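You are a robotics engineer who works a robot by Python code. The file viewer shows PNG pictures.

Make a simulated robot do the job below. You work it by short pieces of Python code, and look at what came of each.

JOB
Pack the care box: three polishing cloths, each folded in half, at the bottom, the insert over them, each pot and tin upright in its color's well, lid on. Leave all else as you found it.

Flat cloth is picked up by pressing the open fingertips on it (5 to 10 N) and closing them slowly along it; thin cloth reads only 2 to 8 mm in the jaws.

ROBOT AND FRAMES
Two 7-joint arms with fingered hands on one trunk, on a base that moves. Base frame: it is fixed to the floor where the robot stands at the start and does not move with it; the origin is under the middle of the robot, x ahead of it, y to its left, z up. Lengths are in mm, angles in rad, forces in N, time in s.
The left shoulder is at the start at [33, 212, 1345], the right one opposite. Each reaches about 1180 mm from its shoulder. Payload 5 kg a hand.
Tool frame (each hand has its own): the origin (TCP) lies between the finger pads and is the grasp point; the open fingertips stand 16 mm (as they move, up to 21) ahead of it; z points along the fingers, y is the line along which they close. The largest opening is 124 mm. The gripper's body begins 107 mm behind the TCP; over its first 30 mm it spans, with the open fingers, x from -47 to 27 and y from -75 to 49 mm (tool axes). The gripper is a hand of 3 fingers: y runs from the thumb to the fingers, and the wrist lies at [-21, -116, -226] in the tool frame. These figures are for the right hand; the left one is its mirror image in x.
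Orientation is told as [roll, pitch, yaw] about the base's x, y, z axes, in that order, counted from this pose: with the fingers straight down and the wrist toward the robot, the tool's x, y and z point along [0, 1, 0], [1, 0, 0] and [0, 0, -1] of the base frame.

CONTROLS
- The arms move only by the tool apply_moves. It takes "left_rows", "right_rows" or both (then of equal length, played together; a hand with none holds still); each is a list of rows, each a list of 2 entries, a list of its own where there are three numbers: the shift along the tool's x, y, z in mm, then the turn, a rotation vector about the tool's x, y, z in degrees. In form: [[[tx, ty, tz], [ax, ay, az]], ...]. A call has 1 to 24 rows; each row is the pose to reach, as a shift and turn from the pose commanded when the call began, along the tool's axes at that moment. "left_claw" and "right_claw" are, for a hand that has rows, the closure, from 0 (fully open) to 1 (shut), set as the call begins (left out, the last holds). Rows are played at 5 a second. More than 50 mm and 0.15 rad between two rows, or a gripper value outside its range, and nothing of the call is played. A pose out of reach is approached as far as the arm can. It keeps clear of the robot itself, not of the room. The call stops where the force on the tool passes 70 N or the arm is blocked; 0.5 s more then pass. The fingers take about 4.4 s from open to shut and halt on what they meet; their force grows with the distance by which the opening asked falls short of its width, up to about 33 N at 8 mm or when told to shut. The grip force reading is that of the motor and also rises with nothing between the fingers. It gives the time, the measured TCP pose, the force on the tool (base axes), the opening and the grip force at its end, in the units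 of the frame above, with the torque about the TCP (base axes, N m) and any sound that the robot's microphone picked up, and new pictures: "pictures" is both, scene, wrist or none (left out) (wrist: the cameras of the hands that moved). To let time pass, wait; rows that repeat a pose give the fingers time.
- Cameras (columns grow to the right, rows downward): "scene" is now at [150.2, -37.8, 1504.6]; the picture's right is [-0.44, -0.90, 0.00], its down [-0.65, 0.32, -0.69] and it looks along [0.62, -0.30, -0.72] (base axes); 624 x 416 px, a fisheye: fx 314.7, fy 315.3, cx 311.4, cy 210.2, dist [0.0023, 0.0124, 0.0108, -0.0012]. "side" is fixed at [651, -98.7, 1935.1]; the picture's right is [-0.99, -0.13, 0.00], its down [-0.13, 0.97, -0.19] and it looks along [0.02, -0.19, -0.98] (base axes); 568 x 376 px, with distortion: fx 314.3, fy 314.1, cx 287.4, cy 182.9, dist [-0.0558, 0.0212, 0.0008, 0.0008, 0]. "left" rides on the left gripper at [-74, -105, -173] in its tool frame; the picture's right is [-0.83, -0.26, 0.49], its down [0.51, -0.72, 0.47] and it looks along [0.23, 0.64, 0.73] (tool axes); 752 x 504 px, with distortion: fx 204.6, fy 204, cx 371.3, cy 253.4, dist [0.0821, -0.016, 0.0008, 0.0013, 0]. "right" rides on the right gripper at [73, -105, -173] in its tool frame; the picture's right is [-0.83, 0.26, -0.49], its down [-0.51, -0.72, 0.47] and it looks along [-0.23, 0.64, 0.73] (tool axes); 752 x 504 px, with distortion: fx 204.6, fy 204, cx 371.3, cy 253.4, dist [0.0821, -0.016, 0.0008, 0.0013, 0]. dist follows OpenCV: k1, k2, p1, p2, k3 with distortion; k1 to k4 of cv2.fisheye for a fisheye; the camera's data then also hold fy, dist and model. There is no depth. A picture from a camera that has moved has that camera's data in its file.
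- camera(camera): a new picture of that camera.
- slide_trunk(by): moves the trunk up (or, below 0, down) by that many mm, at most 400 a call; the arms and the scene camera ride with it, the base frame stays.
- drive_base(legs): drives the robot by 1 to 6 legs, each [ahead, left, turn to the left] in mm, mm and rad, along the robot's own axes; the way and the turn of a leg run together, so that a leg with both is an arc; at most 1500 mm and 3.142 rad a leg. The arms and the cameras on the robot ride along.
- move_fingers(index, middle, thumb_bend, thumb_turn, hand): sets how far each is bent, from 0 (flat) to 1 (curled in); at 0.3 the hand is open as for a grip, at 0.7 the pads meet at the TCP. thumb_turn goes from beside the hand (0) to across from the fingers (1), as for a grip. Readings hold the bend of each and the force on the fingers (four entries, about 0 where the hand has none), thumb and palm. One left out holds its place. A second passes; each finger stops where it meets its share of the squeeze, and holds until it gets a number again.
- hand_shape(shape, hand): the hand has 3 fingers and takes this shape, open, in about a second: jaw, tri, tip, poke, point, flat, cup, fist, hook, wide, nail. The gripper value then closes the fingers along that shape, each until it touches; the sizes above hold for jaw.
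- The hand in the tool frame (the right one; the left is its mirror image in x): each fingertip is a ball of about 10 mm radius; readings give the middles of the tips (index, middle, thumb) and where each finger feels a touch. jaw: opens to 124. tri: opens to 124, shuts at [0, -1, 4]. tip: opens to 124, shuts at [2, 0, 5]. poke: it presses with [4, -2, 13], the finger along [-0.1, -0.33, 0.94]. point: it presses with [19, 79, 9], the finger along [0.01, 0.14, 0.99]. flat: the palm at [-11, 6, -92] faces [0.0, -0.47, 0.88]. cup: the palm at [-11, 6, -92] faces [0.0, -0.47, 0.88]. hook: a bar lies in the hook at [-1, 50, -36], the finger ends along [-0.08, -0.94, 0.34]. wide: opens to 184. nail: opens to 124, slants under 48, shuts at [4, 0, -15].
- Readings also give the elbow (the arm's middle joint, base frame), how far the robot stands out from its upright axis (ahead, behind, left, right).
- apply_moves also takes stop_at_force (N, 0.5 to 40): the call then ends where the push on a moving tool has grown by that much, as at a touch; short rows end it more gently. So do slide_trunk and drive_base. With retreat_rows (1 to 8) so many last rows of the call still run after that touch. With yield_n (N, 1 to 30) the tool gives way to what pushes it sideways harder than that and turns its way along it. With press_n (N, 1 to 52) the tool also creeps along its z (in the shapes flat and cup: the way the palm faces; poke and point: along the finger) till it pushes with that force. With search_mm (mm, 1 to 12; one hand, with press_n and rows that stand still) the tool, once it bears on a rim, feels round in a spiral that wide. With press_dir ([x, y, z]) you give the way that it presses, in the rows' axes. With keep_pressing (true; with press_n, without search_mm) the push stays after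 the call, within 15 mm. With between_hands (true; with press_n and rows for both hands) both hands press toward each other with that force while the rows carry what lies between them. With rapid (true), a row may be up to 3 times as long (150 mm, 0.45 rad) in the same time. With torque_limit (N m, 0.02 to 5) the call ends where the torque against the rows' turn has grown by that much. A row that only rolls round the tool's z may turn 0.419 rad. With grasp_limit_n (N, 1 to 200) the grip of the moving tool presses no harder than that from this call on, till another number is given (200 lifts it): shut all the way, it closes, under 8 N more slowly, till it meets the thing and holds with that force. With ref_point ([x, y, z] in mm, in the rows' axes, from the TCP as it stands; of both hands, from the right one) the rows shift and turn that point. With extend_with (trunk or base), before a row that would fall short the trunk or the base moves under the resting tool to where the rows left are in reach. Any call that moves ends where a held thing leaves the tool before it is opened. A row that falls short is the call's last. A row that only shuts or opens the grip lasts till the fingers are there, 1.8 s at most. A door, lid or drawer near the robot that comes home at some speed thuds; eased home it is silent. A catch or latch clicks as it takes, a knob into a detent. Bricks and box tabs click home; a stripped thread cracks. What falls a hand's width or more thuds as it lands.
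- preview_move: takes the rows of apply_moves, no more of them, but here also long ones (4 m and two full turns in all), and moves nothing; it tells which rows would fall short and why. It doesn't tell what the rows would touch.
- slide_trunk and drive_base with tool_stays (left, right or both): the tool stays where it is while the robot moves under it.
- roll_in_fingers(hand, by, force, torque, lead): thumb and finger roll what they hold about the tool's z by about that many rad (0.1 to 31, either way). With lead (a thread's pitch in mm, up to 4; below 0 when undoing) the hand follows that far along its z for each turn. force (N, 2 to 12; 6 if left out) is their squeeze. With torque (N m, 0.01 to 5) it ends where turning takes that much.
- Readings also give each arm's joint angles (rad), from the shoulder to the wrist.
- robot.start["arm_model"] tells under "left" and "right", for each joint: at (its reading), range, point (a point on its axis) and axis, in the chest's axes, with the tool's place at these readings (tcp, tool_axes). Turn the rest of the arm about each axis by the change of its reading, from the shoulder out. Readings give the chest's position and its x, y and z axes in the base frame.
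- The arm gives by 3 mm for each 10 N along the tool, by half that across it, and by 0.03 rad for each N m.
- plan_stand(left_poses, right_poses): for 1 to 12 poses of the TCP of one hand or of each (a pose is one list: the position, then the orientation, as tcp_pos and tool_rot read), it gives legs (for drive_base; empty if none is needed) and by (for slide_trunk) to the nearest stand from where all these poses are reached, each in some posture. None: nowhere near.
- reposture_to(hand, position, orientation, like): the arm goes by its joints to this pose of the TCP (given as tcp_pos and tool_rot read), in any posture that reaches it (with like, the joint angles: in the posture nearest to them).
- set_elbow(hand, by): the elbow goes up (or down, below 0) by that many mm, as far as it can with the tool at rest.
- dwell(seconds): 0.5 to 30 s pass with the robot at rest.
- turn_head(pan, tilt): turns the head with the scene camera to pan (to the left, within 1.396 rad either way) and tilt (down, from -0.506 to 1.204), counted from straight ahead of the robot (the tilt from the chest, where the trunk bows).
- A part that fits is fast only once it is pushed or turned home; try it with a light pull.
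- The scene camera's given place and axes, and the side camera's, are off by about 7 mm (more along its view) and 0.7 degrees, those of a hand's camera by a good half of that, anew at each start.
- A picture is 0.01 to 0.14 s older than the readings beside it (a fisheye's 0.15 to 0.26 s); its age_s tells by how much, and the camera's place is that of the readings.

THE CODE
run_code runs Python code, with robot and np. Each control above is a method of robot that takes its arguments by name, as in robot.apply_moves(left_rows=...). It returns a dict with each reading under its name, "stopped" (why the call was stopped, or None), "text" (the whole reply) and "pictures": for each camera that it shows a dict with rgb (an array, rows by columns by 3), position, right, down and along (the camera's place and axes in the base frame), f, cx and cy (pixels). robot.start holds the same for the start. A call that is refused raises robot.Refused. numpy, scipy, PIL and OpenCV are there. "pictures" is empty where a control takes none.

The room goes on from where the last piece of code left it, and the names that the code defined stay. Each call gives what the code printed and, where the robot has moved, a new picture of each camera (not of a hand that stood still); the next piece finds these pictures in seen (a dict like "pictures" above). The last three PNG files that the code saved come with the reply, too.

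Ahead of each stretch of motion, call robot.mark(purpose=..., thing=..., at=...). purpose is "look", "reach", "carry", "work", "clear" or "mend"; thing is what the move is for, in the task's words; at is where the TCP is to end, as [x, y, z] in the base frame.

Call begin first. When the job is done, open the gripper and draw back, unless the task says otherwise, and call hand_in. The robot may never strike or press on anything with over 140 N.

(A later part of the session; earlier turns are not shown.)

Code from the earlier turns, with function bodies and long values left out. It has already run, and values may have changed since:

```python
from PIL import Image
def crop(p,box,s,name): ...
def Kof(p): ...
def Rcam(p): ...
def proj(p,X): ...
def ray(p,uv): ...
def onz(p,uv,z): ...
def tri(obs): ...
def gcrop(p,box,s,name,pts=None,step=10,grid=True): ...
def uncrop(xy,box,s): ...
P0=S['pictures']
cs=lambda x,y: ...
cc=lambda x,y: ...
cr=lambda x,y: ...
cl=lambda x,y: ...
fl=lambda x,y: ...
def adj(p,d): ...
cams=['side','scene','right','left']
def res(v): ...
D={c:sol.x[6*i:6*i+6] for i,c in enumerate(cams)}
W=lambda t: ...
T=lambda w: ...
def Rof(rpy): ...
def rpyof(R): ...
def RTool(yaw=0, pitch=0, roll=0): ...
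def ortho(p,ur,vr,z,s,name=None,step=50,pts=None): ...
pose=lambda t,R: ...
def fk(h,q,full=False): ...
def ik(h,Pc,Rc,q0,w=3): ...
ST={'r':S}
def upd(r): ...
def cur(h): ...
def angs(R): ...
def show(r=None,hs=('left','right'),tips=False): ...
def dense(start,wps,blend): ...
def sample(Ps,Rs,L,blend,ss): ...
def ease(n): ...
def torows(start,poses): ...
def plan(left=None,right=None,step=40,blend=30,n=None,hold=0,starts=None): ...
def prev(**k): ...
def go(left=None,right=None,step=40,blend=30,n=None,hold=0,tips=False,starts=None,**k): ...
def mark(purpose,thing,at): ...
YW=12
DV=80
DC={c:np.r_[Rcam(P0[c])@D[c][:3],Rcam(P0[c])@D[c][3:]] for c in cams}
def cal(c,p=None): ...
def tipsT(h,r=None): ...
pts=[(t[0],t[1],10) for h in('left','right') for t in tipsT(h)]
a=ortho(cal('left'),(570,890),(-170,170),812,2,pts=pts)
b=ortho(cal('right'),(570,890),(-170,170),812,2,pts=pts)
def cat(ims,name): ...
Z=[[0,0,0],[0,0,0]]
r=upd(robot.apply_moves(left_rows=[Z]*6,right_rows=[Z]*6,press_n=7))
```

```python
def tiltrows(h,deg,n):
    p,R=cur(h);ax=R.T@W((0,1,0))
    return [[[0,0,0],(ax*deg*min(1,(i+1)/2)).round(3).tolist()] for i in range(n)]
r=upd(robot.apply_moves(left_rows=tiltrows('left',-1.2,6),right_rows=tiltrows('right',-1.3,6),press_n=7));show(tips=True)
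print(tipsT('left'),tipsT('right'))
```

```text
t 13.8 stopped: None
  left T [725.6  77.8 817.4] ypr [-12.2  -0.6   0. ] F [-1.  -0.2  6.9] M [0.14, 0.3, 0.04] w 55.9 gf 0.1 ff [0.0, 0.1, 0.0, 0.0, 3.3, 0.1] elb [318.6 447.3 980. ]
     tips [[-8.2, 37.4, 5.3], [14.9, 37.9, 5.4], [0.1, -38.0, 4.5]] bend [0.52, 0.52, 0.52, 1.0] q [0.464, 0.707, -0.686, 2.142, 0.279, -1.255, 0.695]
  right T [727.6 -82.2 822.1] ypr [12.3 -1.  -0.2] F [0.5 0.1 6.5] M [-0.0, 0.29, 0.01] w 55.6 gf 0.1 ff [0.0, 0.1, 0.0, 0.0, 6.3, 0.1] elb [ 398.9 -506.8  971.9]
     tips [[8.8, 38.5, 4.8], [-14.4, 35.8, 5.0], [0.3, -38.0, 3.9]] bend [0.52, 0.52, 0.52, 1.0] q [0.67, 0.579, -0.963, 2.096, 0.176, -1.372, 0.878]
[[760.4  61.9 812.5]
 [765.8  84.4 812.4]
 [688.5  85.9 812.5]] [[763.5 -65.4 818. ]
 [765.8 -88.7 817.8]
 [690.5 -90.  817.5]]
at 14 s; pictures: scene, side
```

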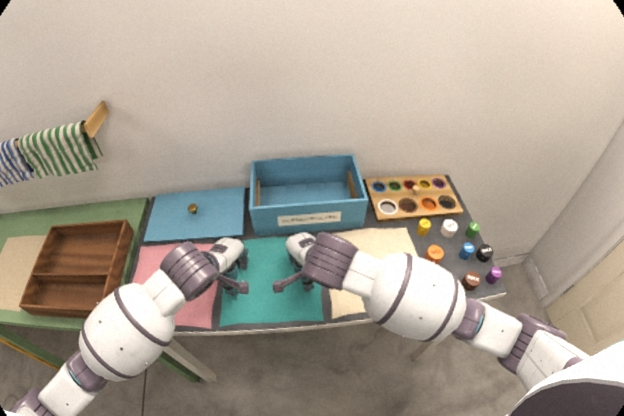

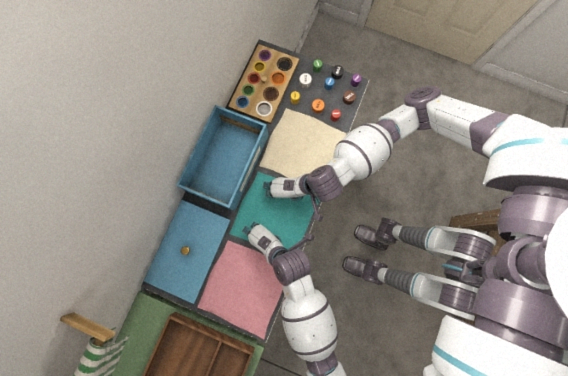

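```python
mark('work','teal polishing cloth',(726,-2,820))
r=upd(robot.apply_moves(left_rows=tiltrows('left',.6,3),right_rows=tiltrows('right',.65,3),press_n=8));show(tips=True)
r=upd(robot.apply_moves(left_rows=[Z]*12,right_rows=[Z]*12,press_n=8,left_claw=1,right_claw=1));show(tips=True)
for c in('left','right'): seen[c]=robot.camera(camera=c)['pictures'][c]
cat([Image.fromarray(seen['left']['rgb']),Image.fromarray(seen['right']['rgb'])],'a.png')
```

```text
t 14.6 stopped: None
  left T [725.8  77.8 817.2] ypr [-12.2  -0.4   0.1] F [-1.2  0.7  6.6] M [0.11, 0.22, 0.01] w 56.1 gf 0.0 ff [0.0, 0.0, 0.1, 0.1, 2.3, 0.1] elb [319.8 446.6 981.2]
     tips [[-8.2, 37.4, 5.3], [14.9, 37.9, 5.4], [0.1, -38.0, 4.5]] bend [0.52, 0.52, 0.52, 1.0] q [0.468, 0.705, -0.686, 2.138, 0.284, -1.258, 0.691]
  right T [728.5 -81.7 821.8] ypr [12.3 -0.7 -0. ] F [-0.  -1.1  8.2] M [-0.01, 0.17, -0.02] w 56.1 gf 0.0 ff [0.2, 0.0, 0.0, 0.0, 5.7, 0.1] elb [ 399.3 -505.5  972. ]
     tips [[9.2, 37.4, 4.7], [-14.4, 35.8, 5.0], [0.9, -38.9, 4.8]] bend [0.52, 0.52, 0.52, 1.0] q [0.67, 0.578, -0.962, 2.093, 0.183, -1.372, 0.876]
t 20.6 stopped: None
  left T [725.4  76.5 816.5] ypr [-12.2  -0.7  -0.1] F [-2.2 -1.1  8.3] M [0.0, 0.15, 0.03] w 0.0 gf 33.2 ff [0.0, 0.1, 0.0, 0.0, 0.0, 0.0] elb [317.8 446.2 980. ]
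     tips [[-7.9, 0.5, 4.1], [16.5, -3.2, 1.5], [-0.2, -14.0, 1.9]] bend [0.71, 0.73, 0.66, 1.0] q [0.463, 0.703, -0.684, 2.138, 0.279, -1.251, 0.693]
  right T [728.1 -82.6 822.7] ypr [12.3 -1.1 -0.3] F [ 0.1 -0.9  7.7] M [-0.18, 0.05, -0.02] w 0.0 gf 33.3 ff [0.0, 5.4, 0.0, 0.1, 0.0, 0.1] elb [ 398.5 -505.7  972. ]
     tips [[8.8, 14.4, 3.2], [-10.7, 3.9, 5.8], [5.6, -3.5, 3.0]] bend [0.69, 0.71, 0.7, 1.0] q [0.668, 0.578, -0.962, 2.096, 0.173, -1.374, 0.874]
at 21 s; pictures: scene, right, left, side, a.png
```

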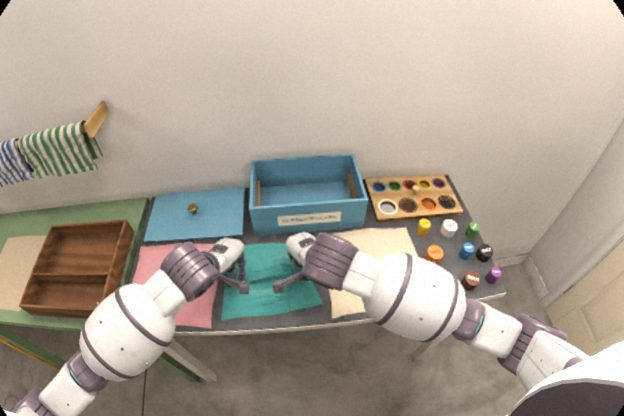

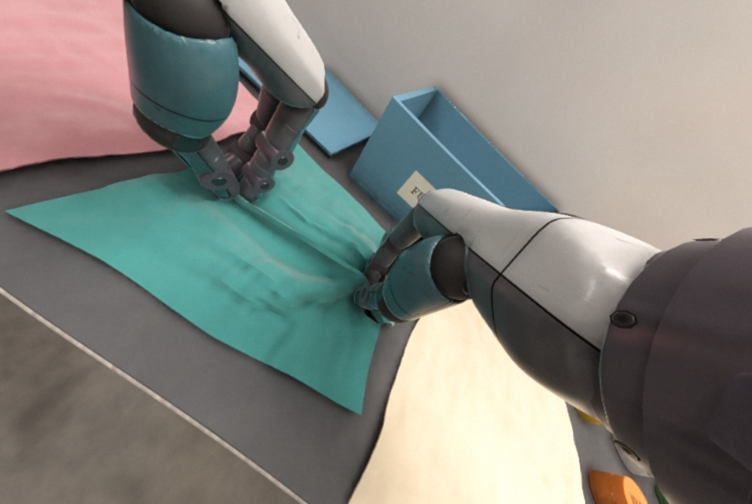

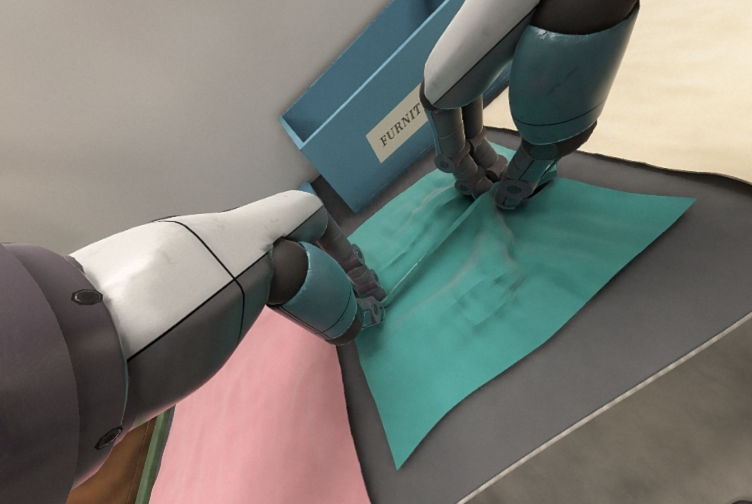

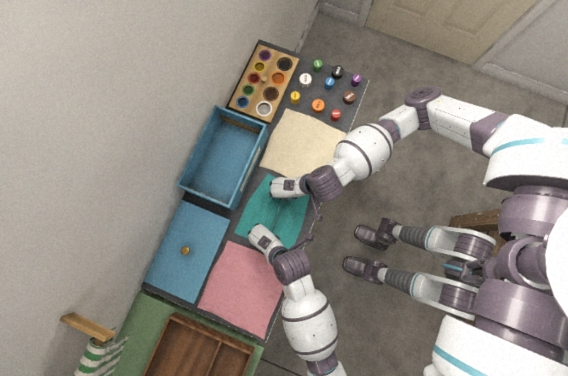

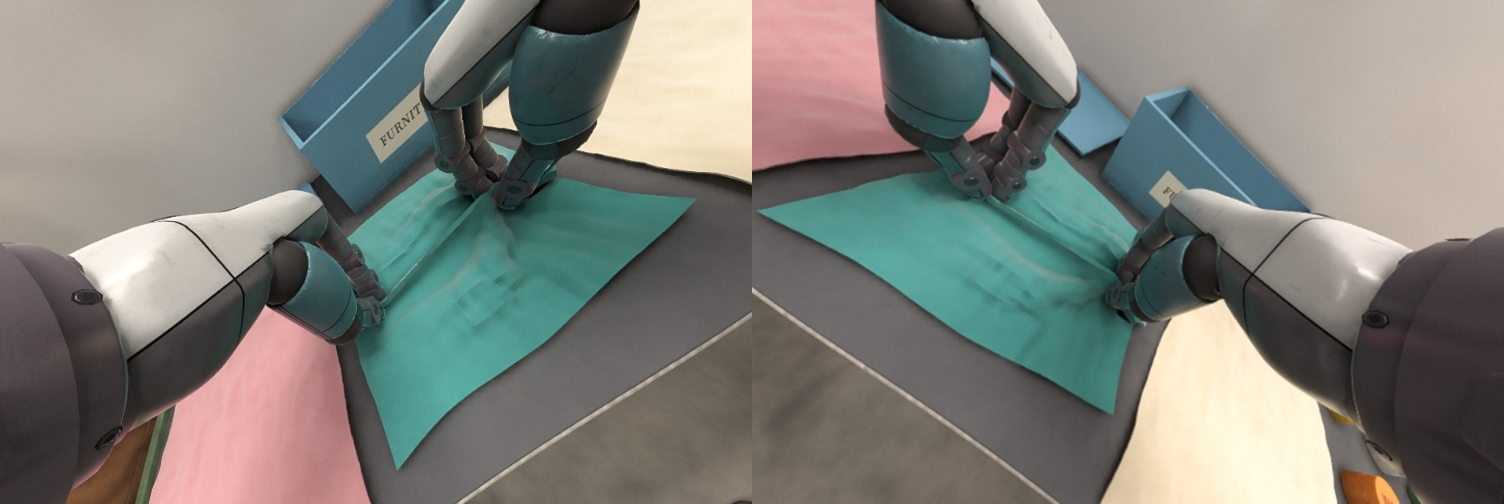

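```python
crop(seen['left'],(320,110,640,370),4,'b.png');crop(seen['right'],(120,110,440,370),4,'c.png')
pts=[(t[0],t[1],10) for h in('left','right') for t in tipsT(h)]
cat([ortho(cal('left'),(570,890),(-170,170),803,2,pts=pts),ortho(cal('right'),(570,890),(-170,170),808,2,pts=pts)],'a.png')
```

```text
at 21 s; pictures: b.png, c.png, a.png
```

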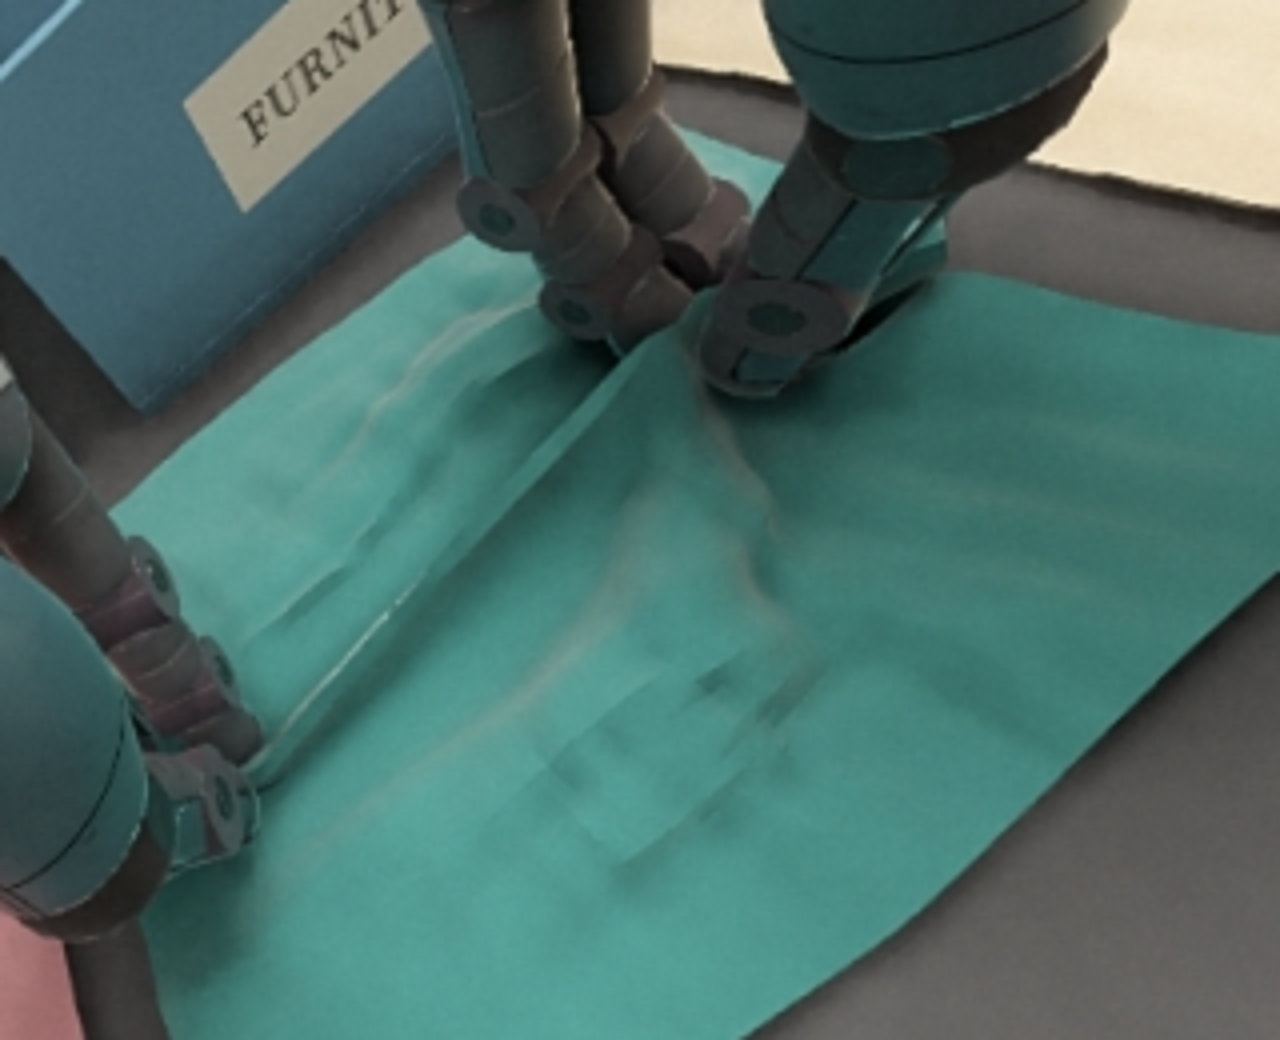

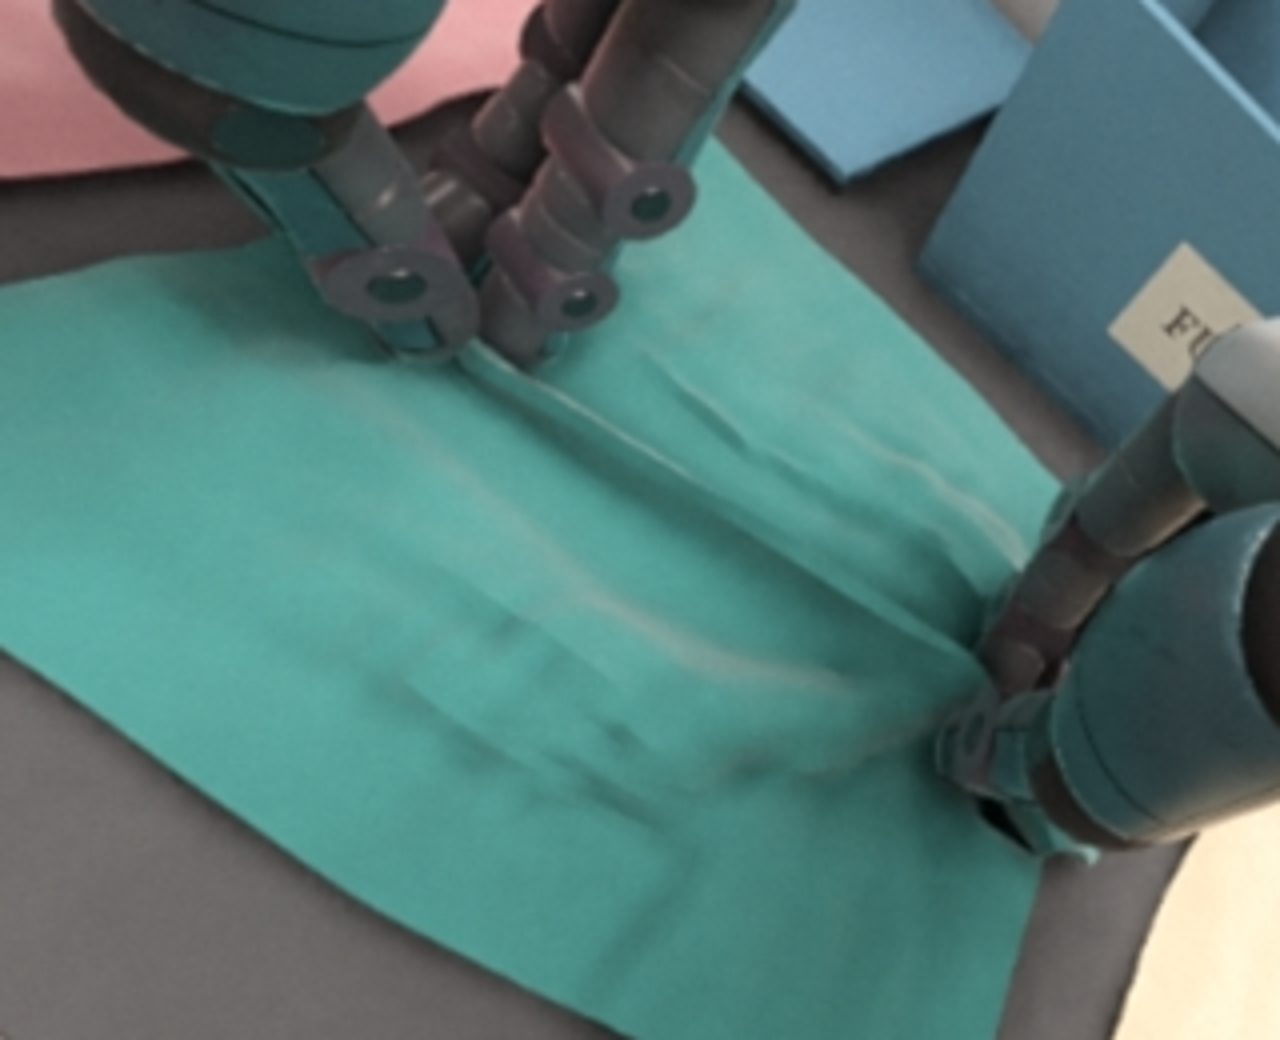

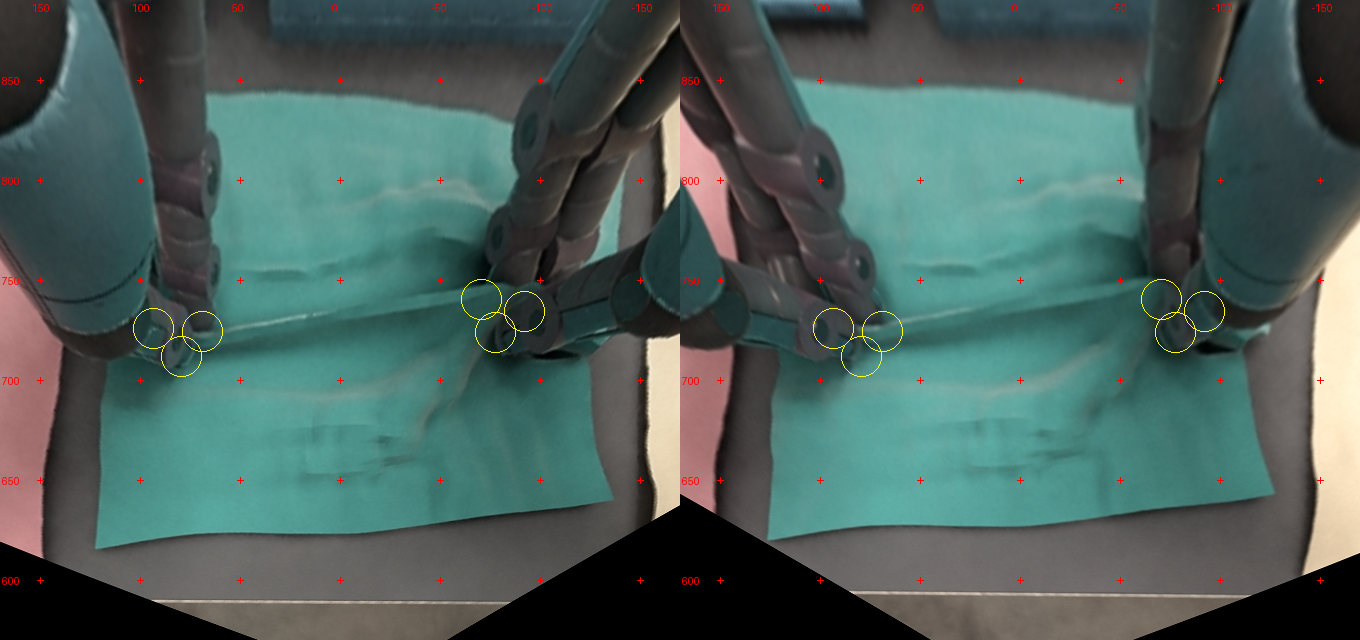

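```python
mark('mend','teal polishing cloth',(731,78,817))
Rl=RTool(-YW,-0.3)
pl=torows(cur('left'),[(np.array(p),Rl) for p in [(725.5,77,821),(725.5,77,824),(726,77,826),(727,77,827),(729,77,827),(731,77,827),(731,77,826),(731,77,824),(731,77,821)]])
r=upd(robot.apply_moves(left_rows=pl,left_claw=0.6));show(tips=True)
r=upd(robot.apply_moves(left_rows=[Z]*4,press_n=9));show(tips=True)
for c in('left','right'): seen[c]=robot.camera(camera=c)['pictures'][c]
pts=[(t[0],t[1],10) for h in('left','right') for t in tipsT(h)]
cat([ortho(cal('left'),(570,890),(-170,170),803,2,pts=pts),ortho(cal('right'),(570,890),(-170,170),808,2,pts=pts)],'a.png')
```

```text
t 22.7 stopped: None
  left T [731.3  78.5 817.6] ypr [-12.2  -0.1   0.4] F [ 0.1  0.  -0.1] M [-0.01, -0.0, -0.01] w 49.8 gf 0.1 ff [0.0, 0.0, 0.1, 0.0, 0.0, 0.0] elb [324.4 444.6 980.2]
     tips [[-8.1, 35.3, 5.2], [15.5, 35.4, 5.0], [0.4, -35.6, 4.5]] bend [0.54, 0.54, 0.54, 1.0] q [0.478, 0.698, -0.684, 2.128, 0.29, -1.265, 0.682]
  right T [728.2 -82.6 822.7] ypr [12.3 -1.1 -0.3] F [-1.1 -1.6  7.8] M [-0.14, 0.02, -0.03] w 0.0 gf 32.9 ff [0.0, 5.3, 0.0, 0.0, 0.1, 0.0] elb [ 397.3 -505.9  972. ]
     tips [[7.9, 15.1, 2.8], [-10.7, 3.9, 5.8], [5.6, -3.5, 3.0]] bend [0.69, 0.71, 0.7, 1.0] q [0.668, 0.578, -0.96, 2.098, 0.175, -1.374, 0.876]
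t 23.7 stopped: None
  left T [731.8  78.4 817. ] ypr [-12.1  -0.1   0.3] F [ 0.   0.7 11. ] M [0.0, 0.15, 0.03] w 50.2 gf 0.0 ff [0.9, 0.0, 0.0, 0.0, 5.2, 0.0] elb [324.6 443.7 979. ]
     tips [[-8.2, 33.7, 5.3], [14.9, 34.4, 4.1], [0.1, -35.7, 2.0]] bend [0.54, 0.54, 0.54, 1.0] q [0.478, 0.696, -0.684, 2.124, 0.29, -1.264, 0.681]
  right T [728.1 -82.6 822.7] ypr [12.3 -1.1 -0.3] F [ 0.5 -1.3  8.4] M [-0.15, -0.02, 0.0] w 0.0 gf 32.7 ff [0.0, 6.0, 0.0, 0.1, 0.0, 0.0] elb [ 397.3 -505.9  972. ]
     tips [[9.1, 15.4, 3.3], [-10.7, 3.9, 5.8], [5.6, -3.5, 3.0]] bend [0.69, 0.71, 0.7, 1.0] q [0.668, 0.578, -0.962, 2.096, 0.173, -1.372, 0.874]
at 24 s; pictures: scene, left, side, a.png
```

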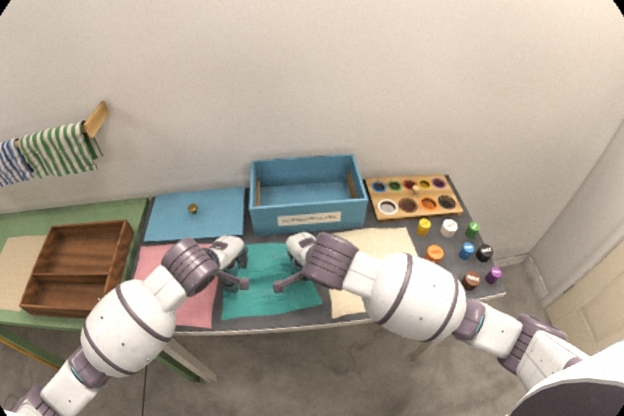

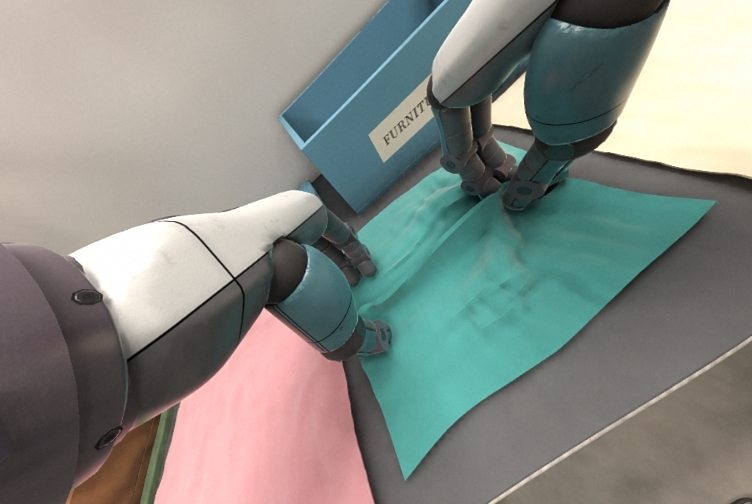

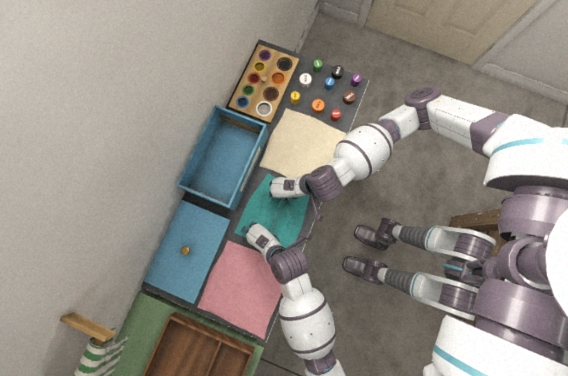

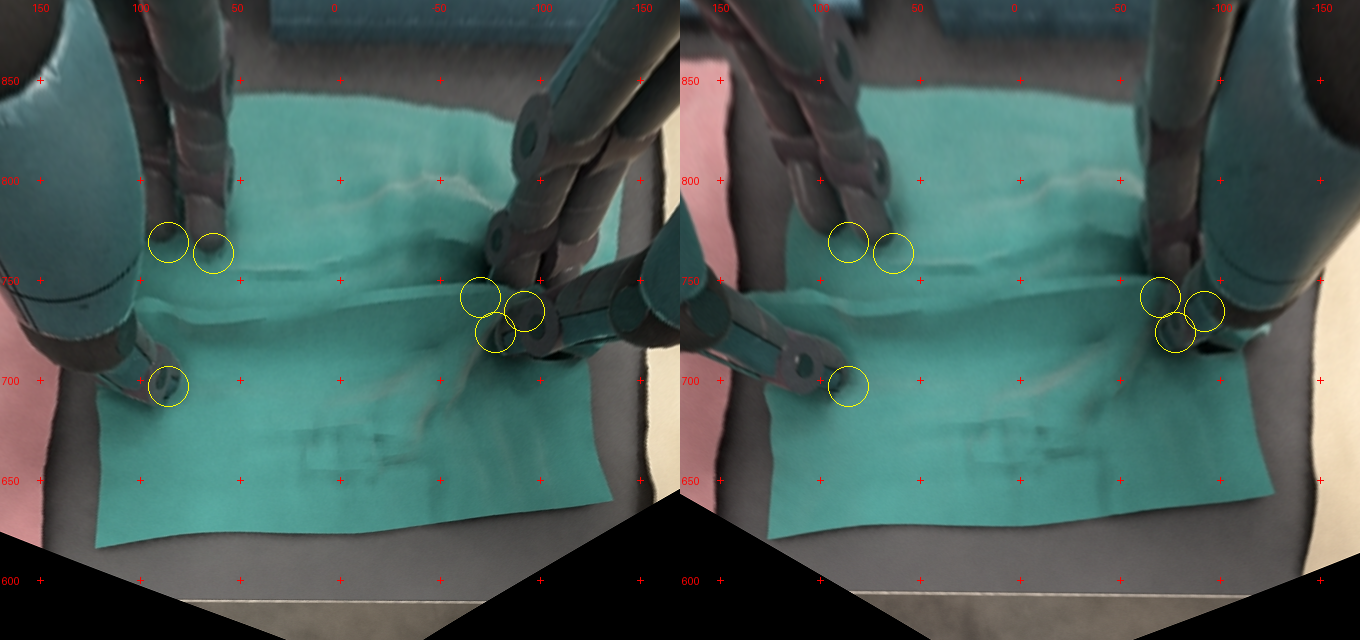

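```python
r=upd(robot.apply_moves(left_rows=tiltrows('left',.25,4),press_n=9,left_claw=1));show(tips=True)
for c in('left','right'): seen[c]=robot.camera(camera=c)['pictures'][c]
pts=[(t[0],t[1],10) for h in('left','right') for t in tipsT(h)]
cat([ortho(cal('left'),(570,890),(-170,170),803,2,pts=pts),ortho(cal('right'),(570,890),(-170,170),808,2,pts=pts)],'a.png')
crop(seen['right'],(120,110,440,370),3,'c.png')
```

```text
t 25.0 stopped: None
  left T [730.7  77.9 817.1] ypr [-12.2   0.1   0.2] F [-2.4  0.1  9.5] M [0.02, 0.33, 0.01] w 30.0 gf 0.0 ff [1.6, 0.0, 0.1, 0.0, 6.6, 0.0] elb [324.6 443.7 979. ]
     tips [[-8.2, 23.6, 4.8], [14.8, 18.0, 5.0], [1.0, -31.6, 4.0]] bend [0.62, 0.64, 0.57, 1.0] q [0.48, 0.696, -0.684, 2.126, 0.295, -1.269, 0.681]
  right T [728.1 -82.6 822.7] ypr [12.3 -1.1 -0.3] F [-0.1 -1.2  6.9] M [-0.15, -0.01, -0.03] w 0.0 gf 33.1 ff [0.0, 4.8, 0.0, 0.0, 0.0, 0.1] elb [ 397.3 -505.9  972. ]
     tips [[8.2, 14.8, 3.2], [-10.7, 3.9, 5.8], [5.6, -3.5, 3.0]] bend [0.69, 0.71, 0.7, 1.0] q [0.668, 0.578, -0.962, 2.096, 0.173, -1.372, 0.874]
at 25 s; pictures: scene, left, side, a.png, c.png
```

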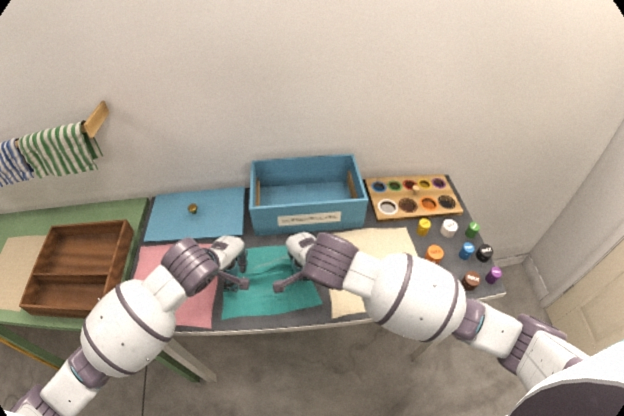

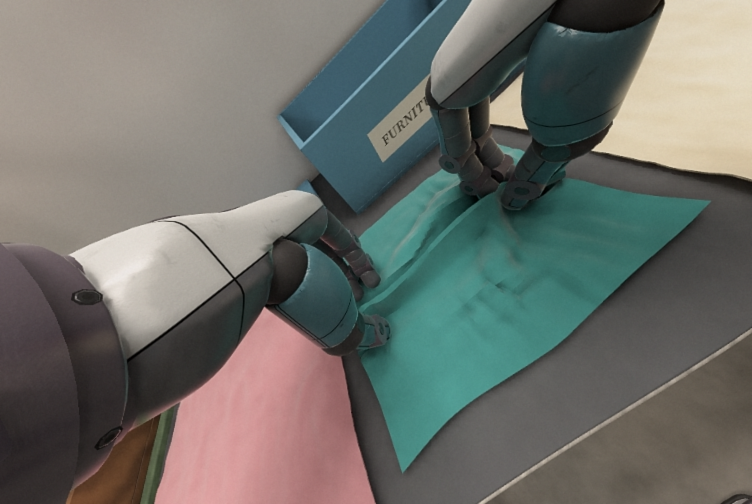

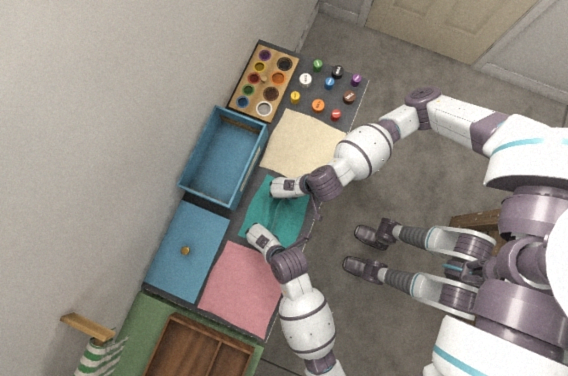

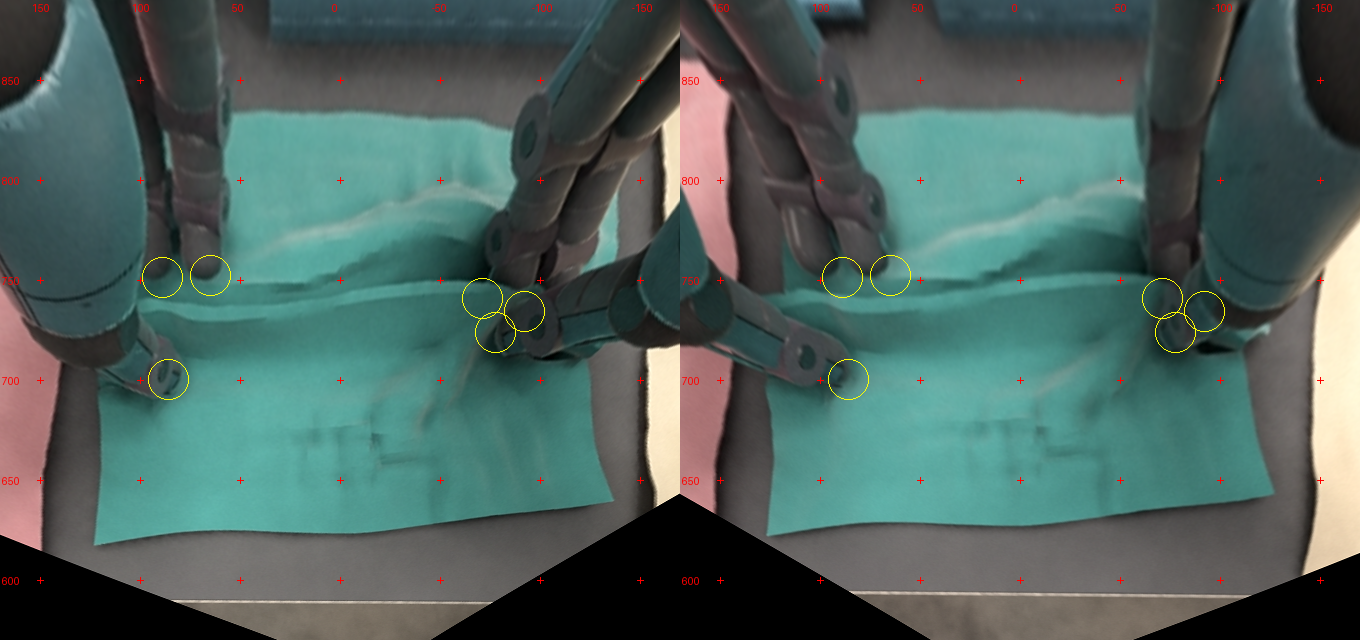

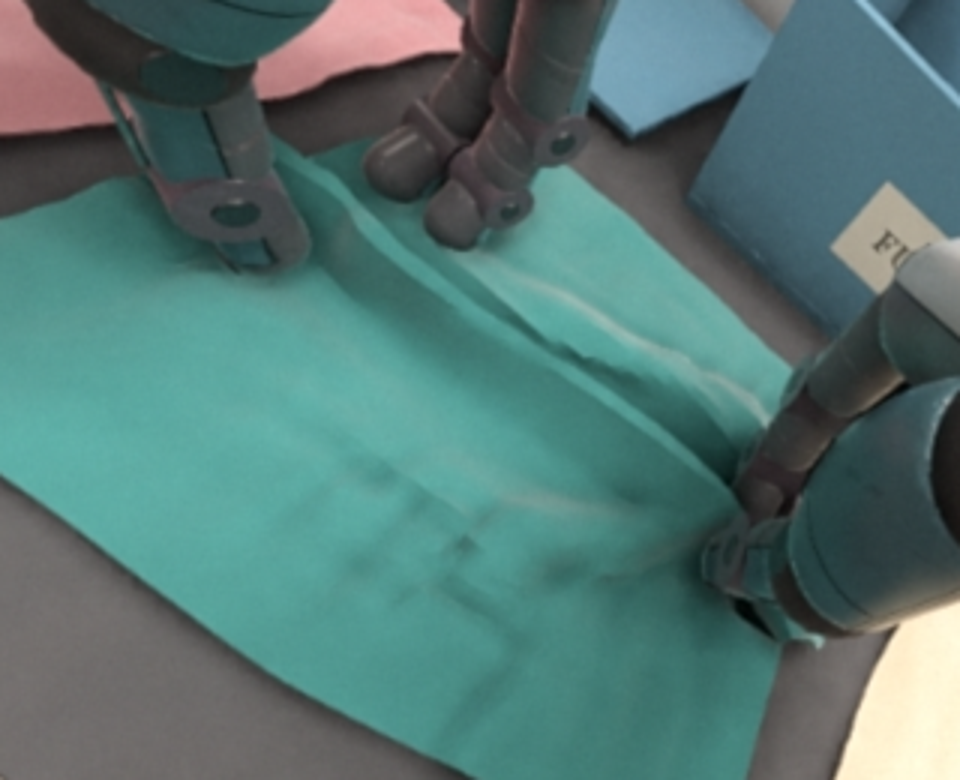

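```python
r=upd(robot.apply_moves(left_rows=[Z]*4,press_n=6,left_claw=1));show(tips=True)
for c in('left','right'): seen[c]=robot.camera(camera=c)['pictures'][c]
pts=[(t[0],t[1],10) for h in('left','right') for t in tipsT(h)]
cat([ortho(cal('left'),(570,890),(-170,170),803,2,pts=pts),ortho(cal('right'),(570,890),(-170,170),808,2,pts=pts)],'a.png')
crop(seen['right'],(120,110,440,370),3,'c.png')
```

```text
t 27.2 stopped: None
  left T [731.4  78.  817.6] ypr [-12.2   0.    0.1] F [-2.   0.2  5.4] M [0.11, 0.11, 0.03] w 0.0 gf 33.0 ff [0.1, 0.0, 0.0, 0.0, 0.0, 0.0] elb [324.6 443.7 979. ]
     tips [[-9.0, 2.7, 5.0], [14.8, 0.9, 3.5], [0.1, -14.2, 4.3]] bend [0.7, 0.72, 0.69, 1.0] q [0.478, 0.696, -0.682, 2.126, 0.295, -1.265, 0.681]
  right T [728.2 -82.6 822.7] ypr [12.3 -1.1 -0.3] F [-0.4 -1.6  6.7] M [-0.12, 0.04, -0.01] w 0.0 gf 32.7 ff [0.1, 4.4, 0.1, 0.0, 0.1, 0.0] elb [ 397.3 -505.9  972. ]
     tips [[8.2, 14.8, 3.2], [-10.7, 3.9, 5.8], [5.6, -3.5, 3.0]] bend [0.69, 0.71, 0.7, 1.0] q [0.668, 0.578, -0.96, 2.096, 0.173, -1.374, 0.876]
at 27 s; pictures: scene, left, side, a.png, c.png
```

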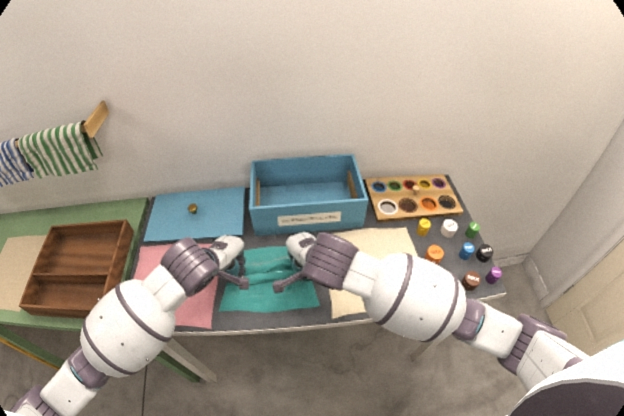

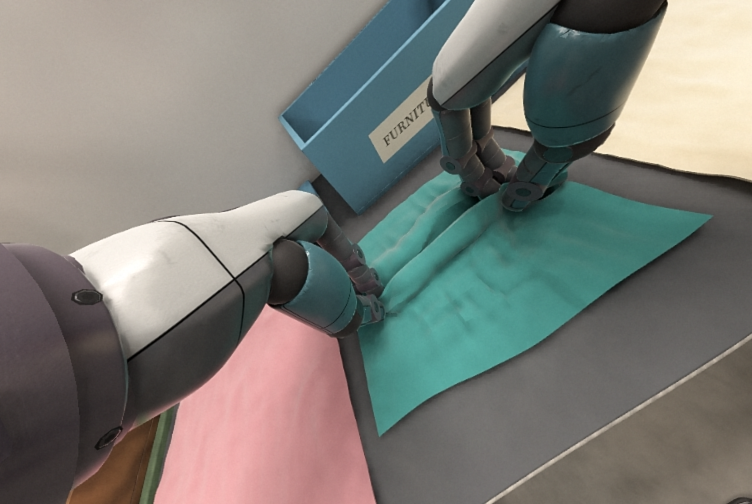

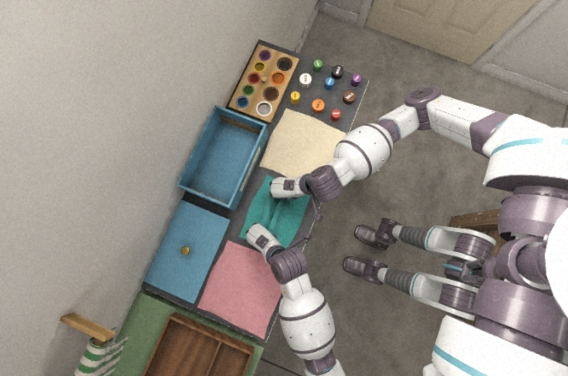

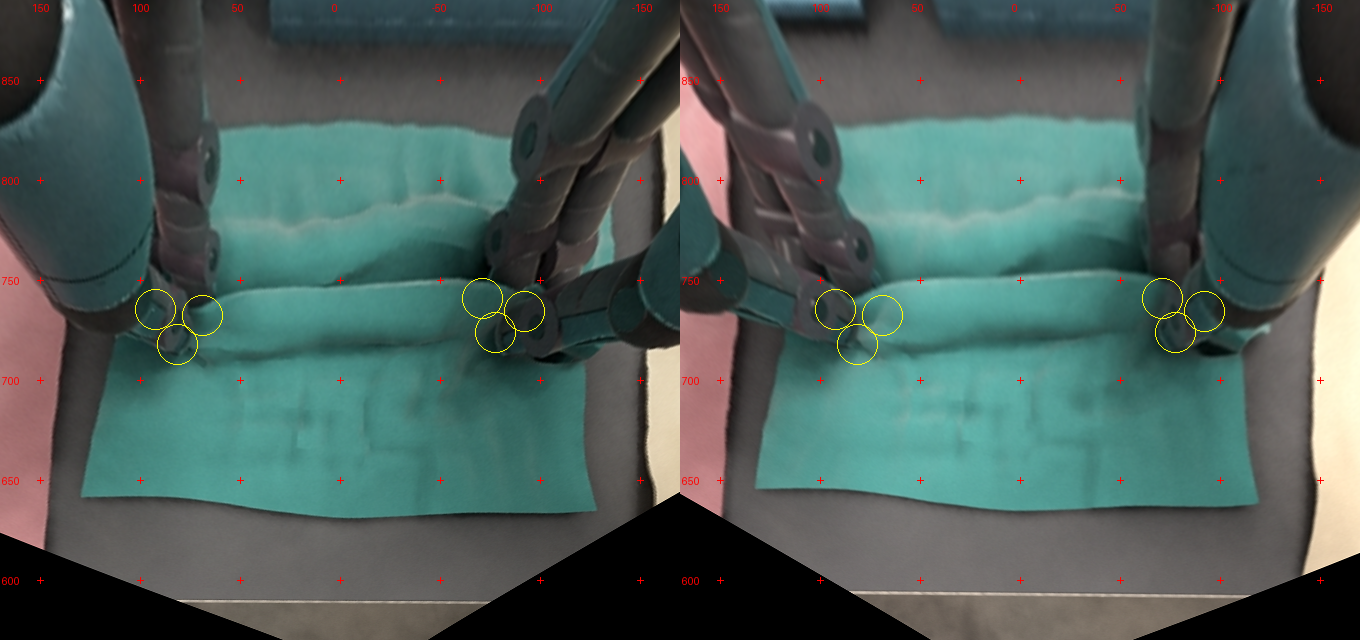

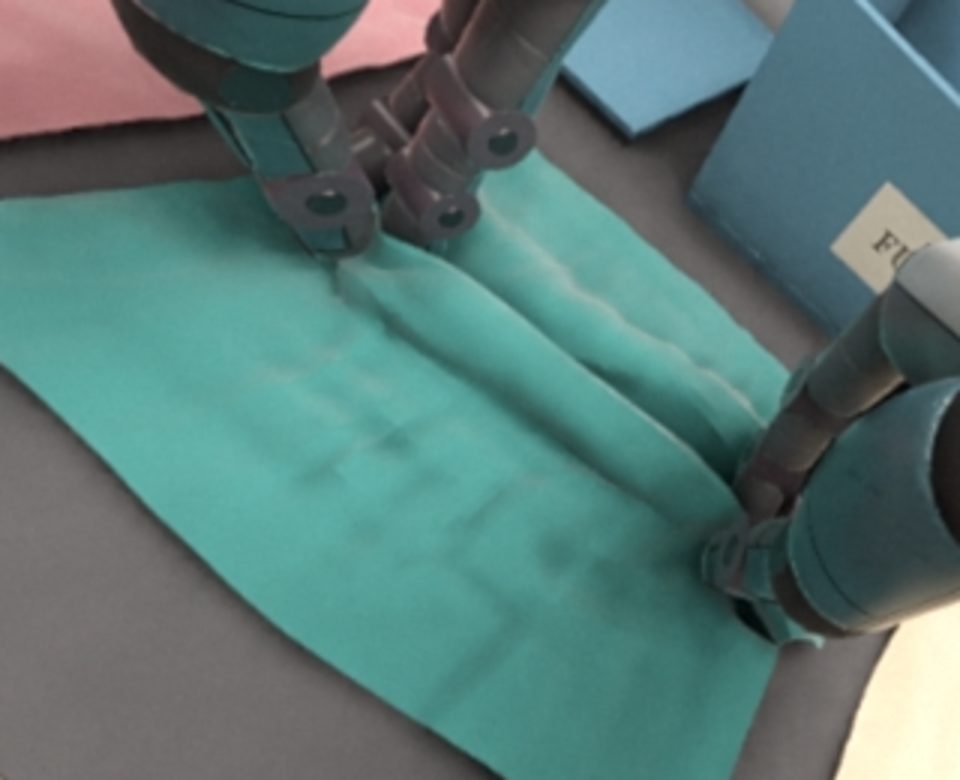

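```python
VB=-117
mark('carry','teal polishing cloth',(790,VB,985))
r=go(left=[((732,78,940),RTool(-YW)),((790,VB+DV+1,985),RTool(-YW))],right=[((728,-83,945),RTool(YW)),((786,VB-DV,990),RTool(YW))],step=22,blend=50,tips=True)
```

```text
t 30.5 stopped: None
  left T [791.5 -36.2 982.7] ypr [-11.7  -0.2  -0.1] F [ 0.3 -0.4 -0.2] M [0.04, 0.04, 0.01] w 0.0 gf 33.4 ff [0.1, 0.0, 0.0, 0.0, 0.0, 0.1] elb [477.6 335.4 987.9]
     tips [[-9.0, 2.7, 5.0], [14.8, 0.9, 3.5], [0.3, -12.8, 4.1]] bend [0.7, 0.72, 0.69, 1.0] q [0.834, 0.438, -0.737, 2.129, 0.363, -1.677, 0.709]
  right T [ 786.9 -197.5  984.5] ypr [11.8  0.4  0.3] F [ 0.2 -0.1  0.2] M [-0.01, 0.07, 0.0] w 0.0 gf 33.4 ff [0.0, 0.1, 0.1, 0.1, 0.0, 0.1] elb [ 436.2 -576.7 1052.1]
     tips [[8.2, 14.8, 3.2], [-10.7, 3.9, 5.8], [5.6, -3.5, 3.0]] bend [0.69, 0.71, 0.7, 1.0] q [0.834, 0.745, -0.702, 2.189, 0.586, -1.51, 0.731]
at 31 s; pictures: scene, right, left, side
```

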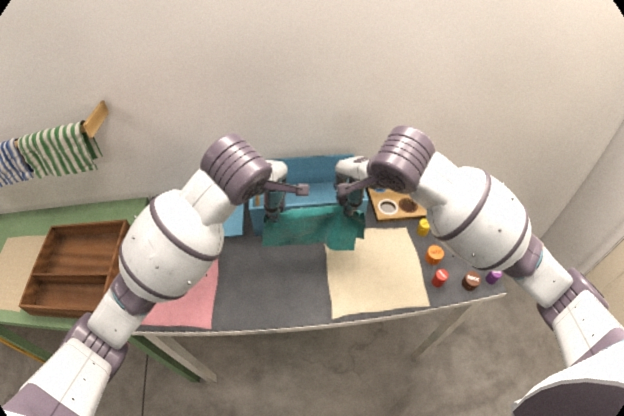

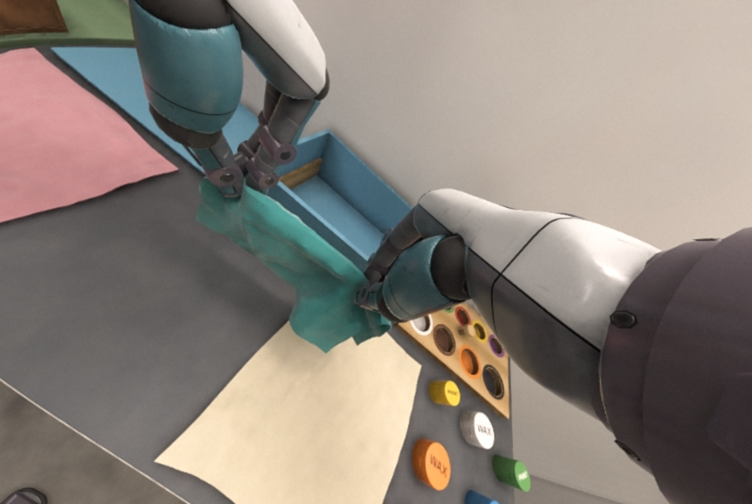

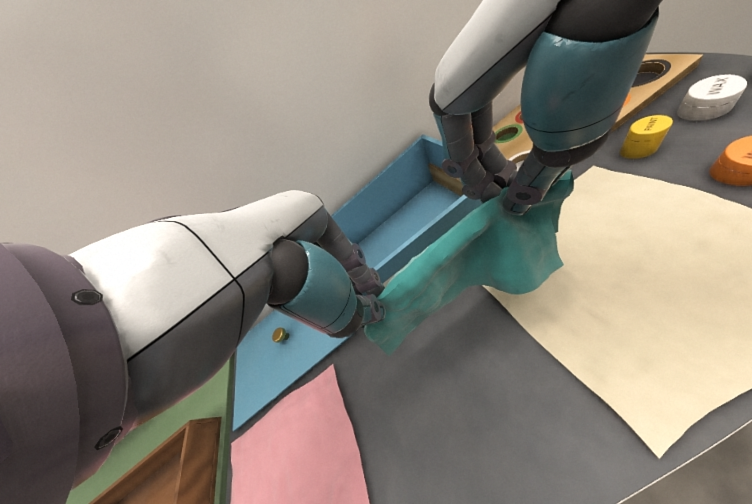

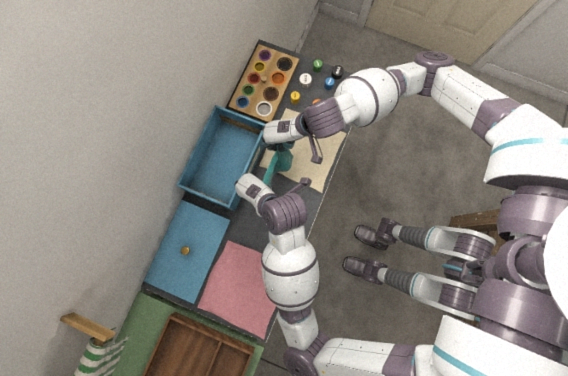

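```python
P4=dict(seen);R4=ST['r']
crop(seen['scene'],(230,140,400,270),7,'b.png')
def boxpts(z,e=0): return [(u,v) for u in(863.5+e,1054.6-e) for v in(33.6-e,-267.4+e)]
cat([ortho(cal('left'),(820,1100),(-320,80),914,1.7,pts=boxpts(0)),ortho(cal('right'),(820,1100),(-320,80),919,1.7,pts=boxpts(0))],'a.png')
cat([Image.fromarray(seen['left']['rgb']).crop((330,120,600,370)).resize((675,625),Image.BICUBIC),Image.fromarray(seen['right']['rgb']).crop((170,120,440,370)).resize((675,625),Image.BICUBIC)],'c.png')
```

```text
at 31 s; pictures: b.png, a.png, c.png
```

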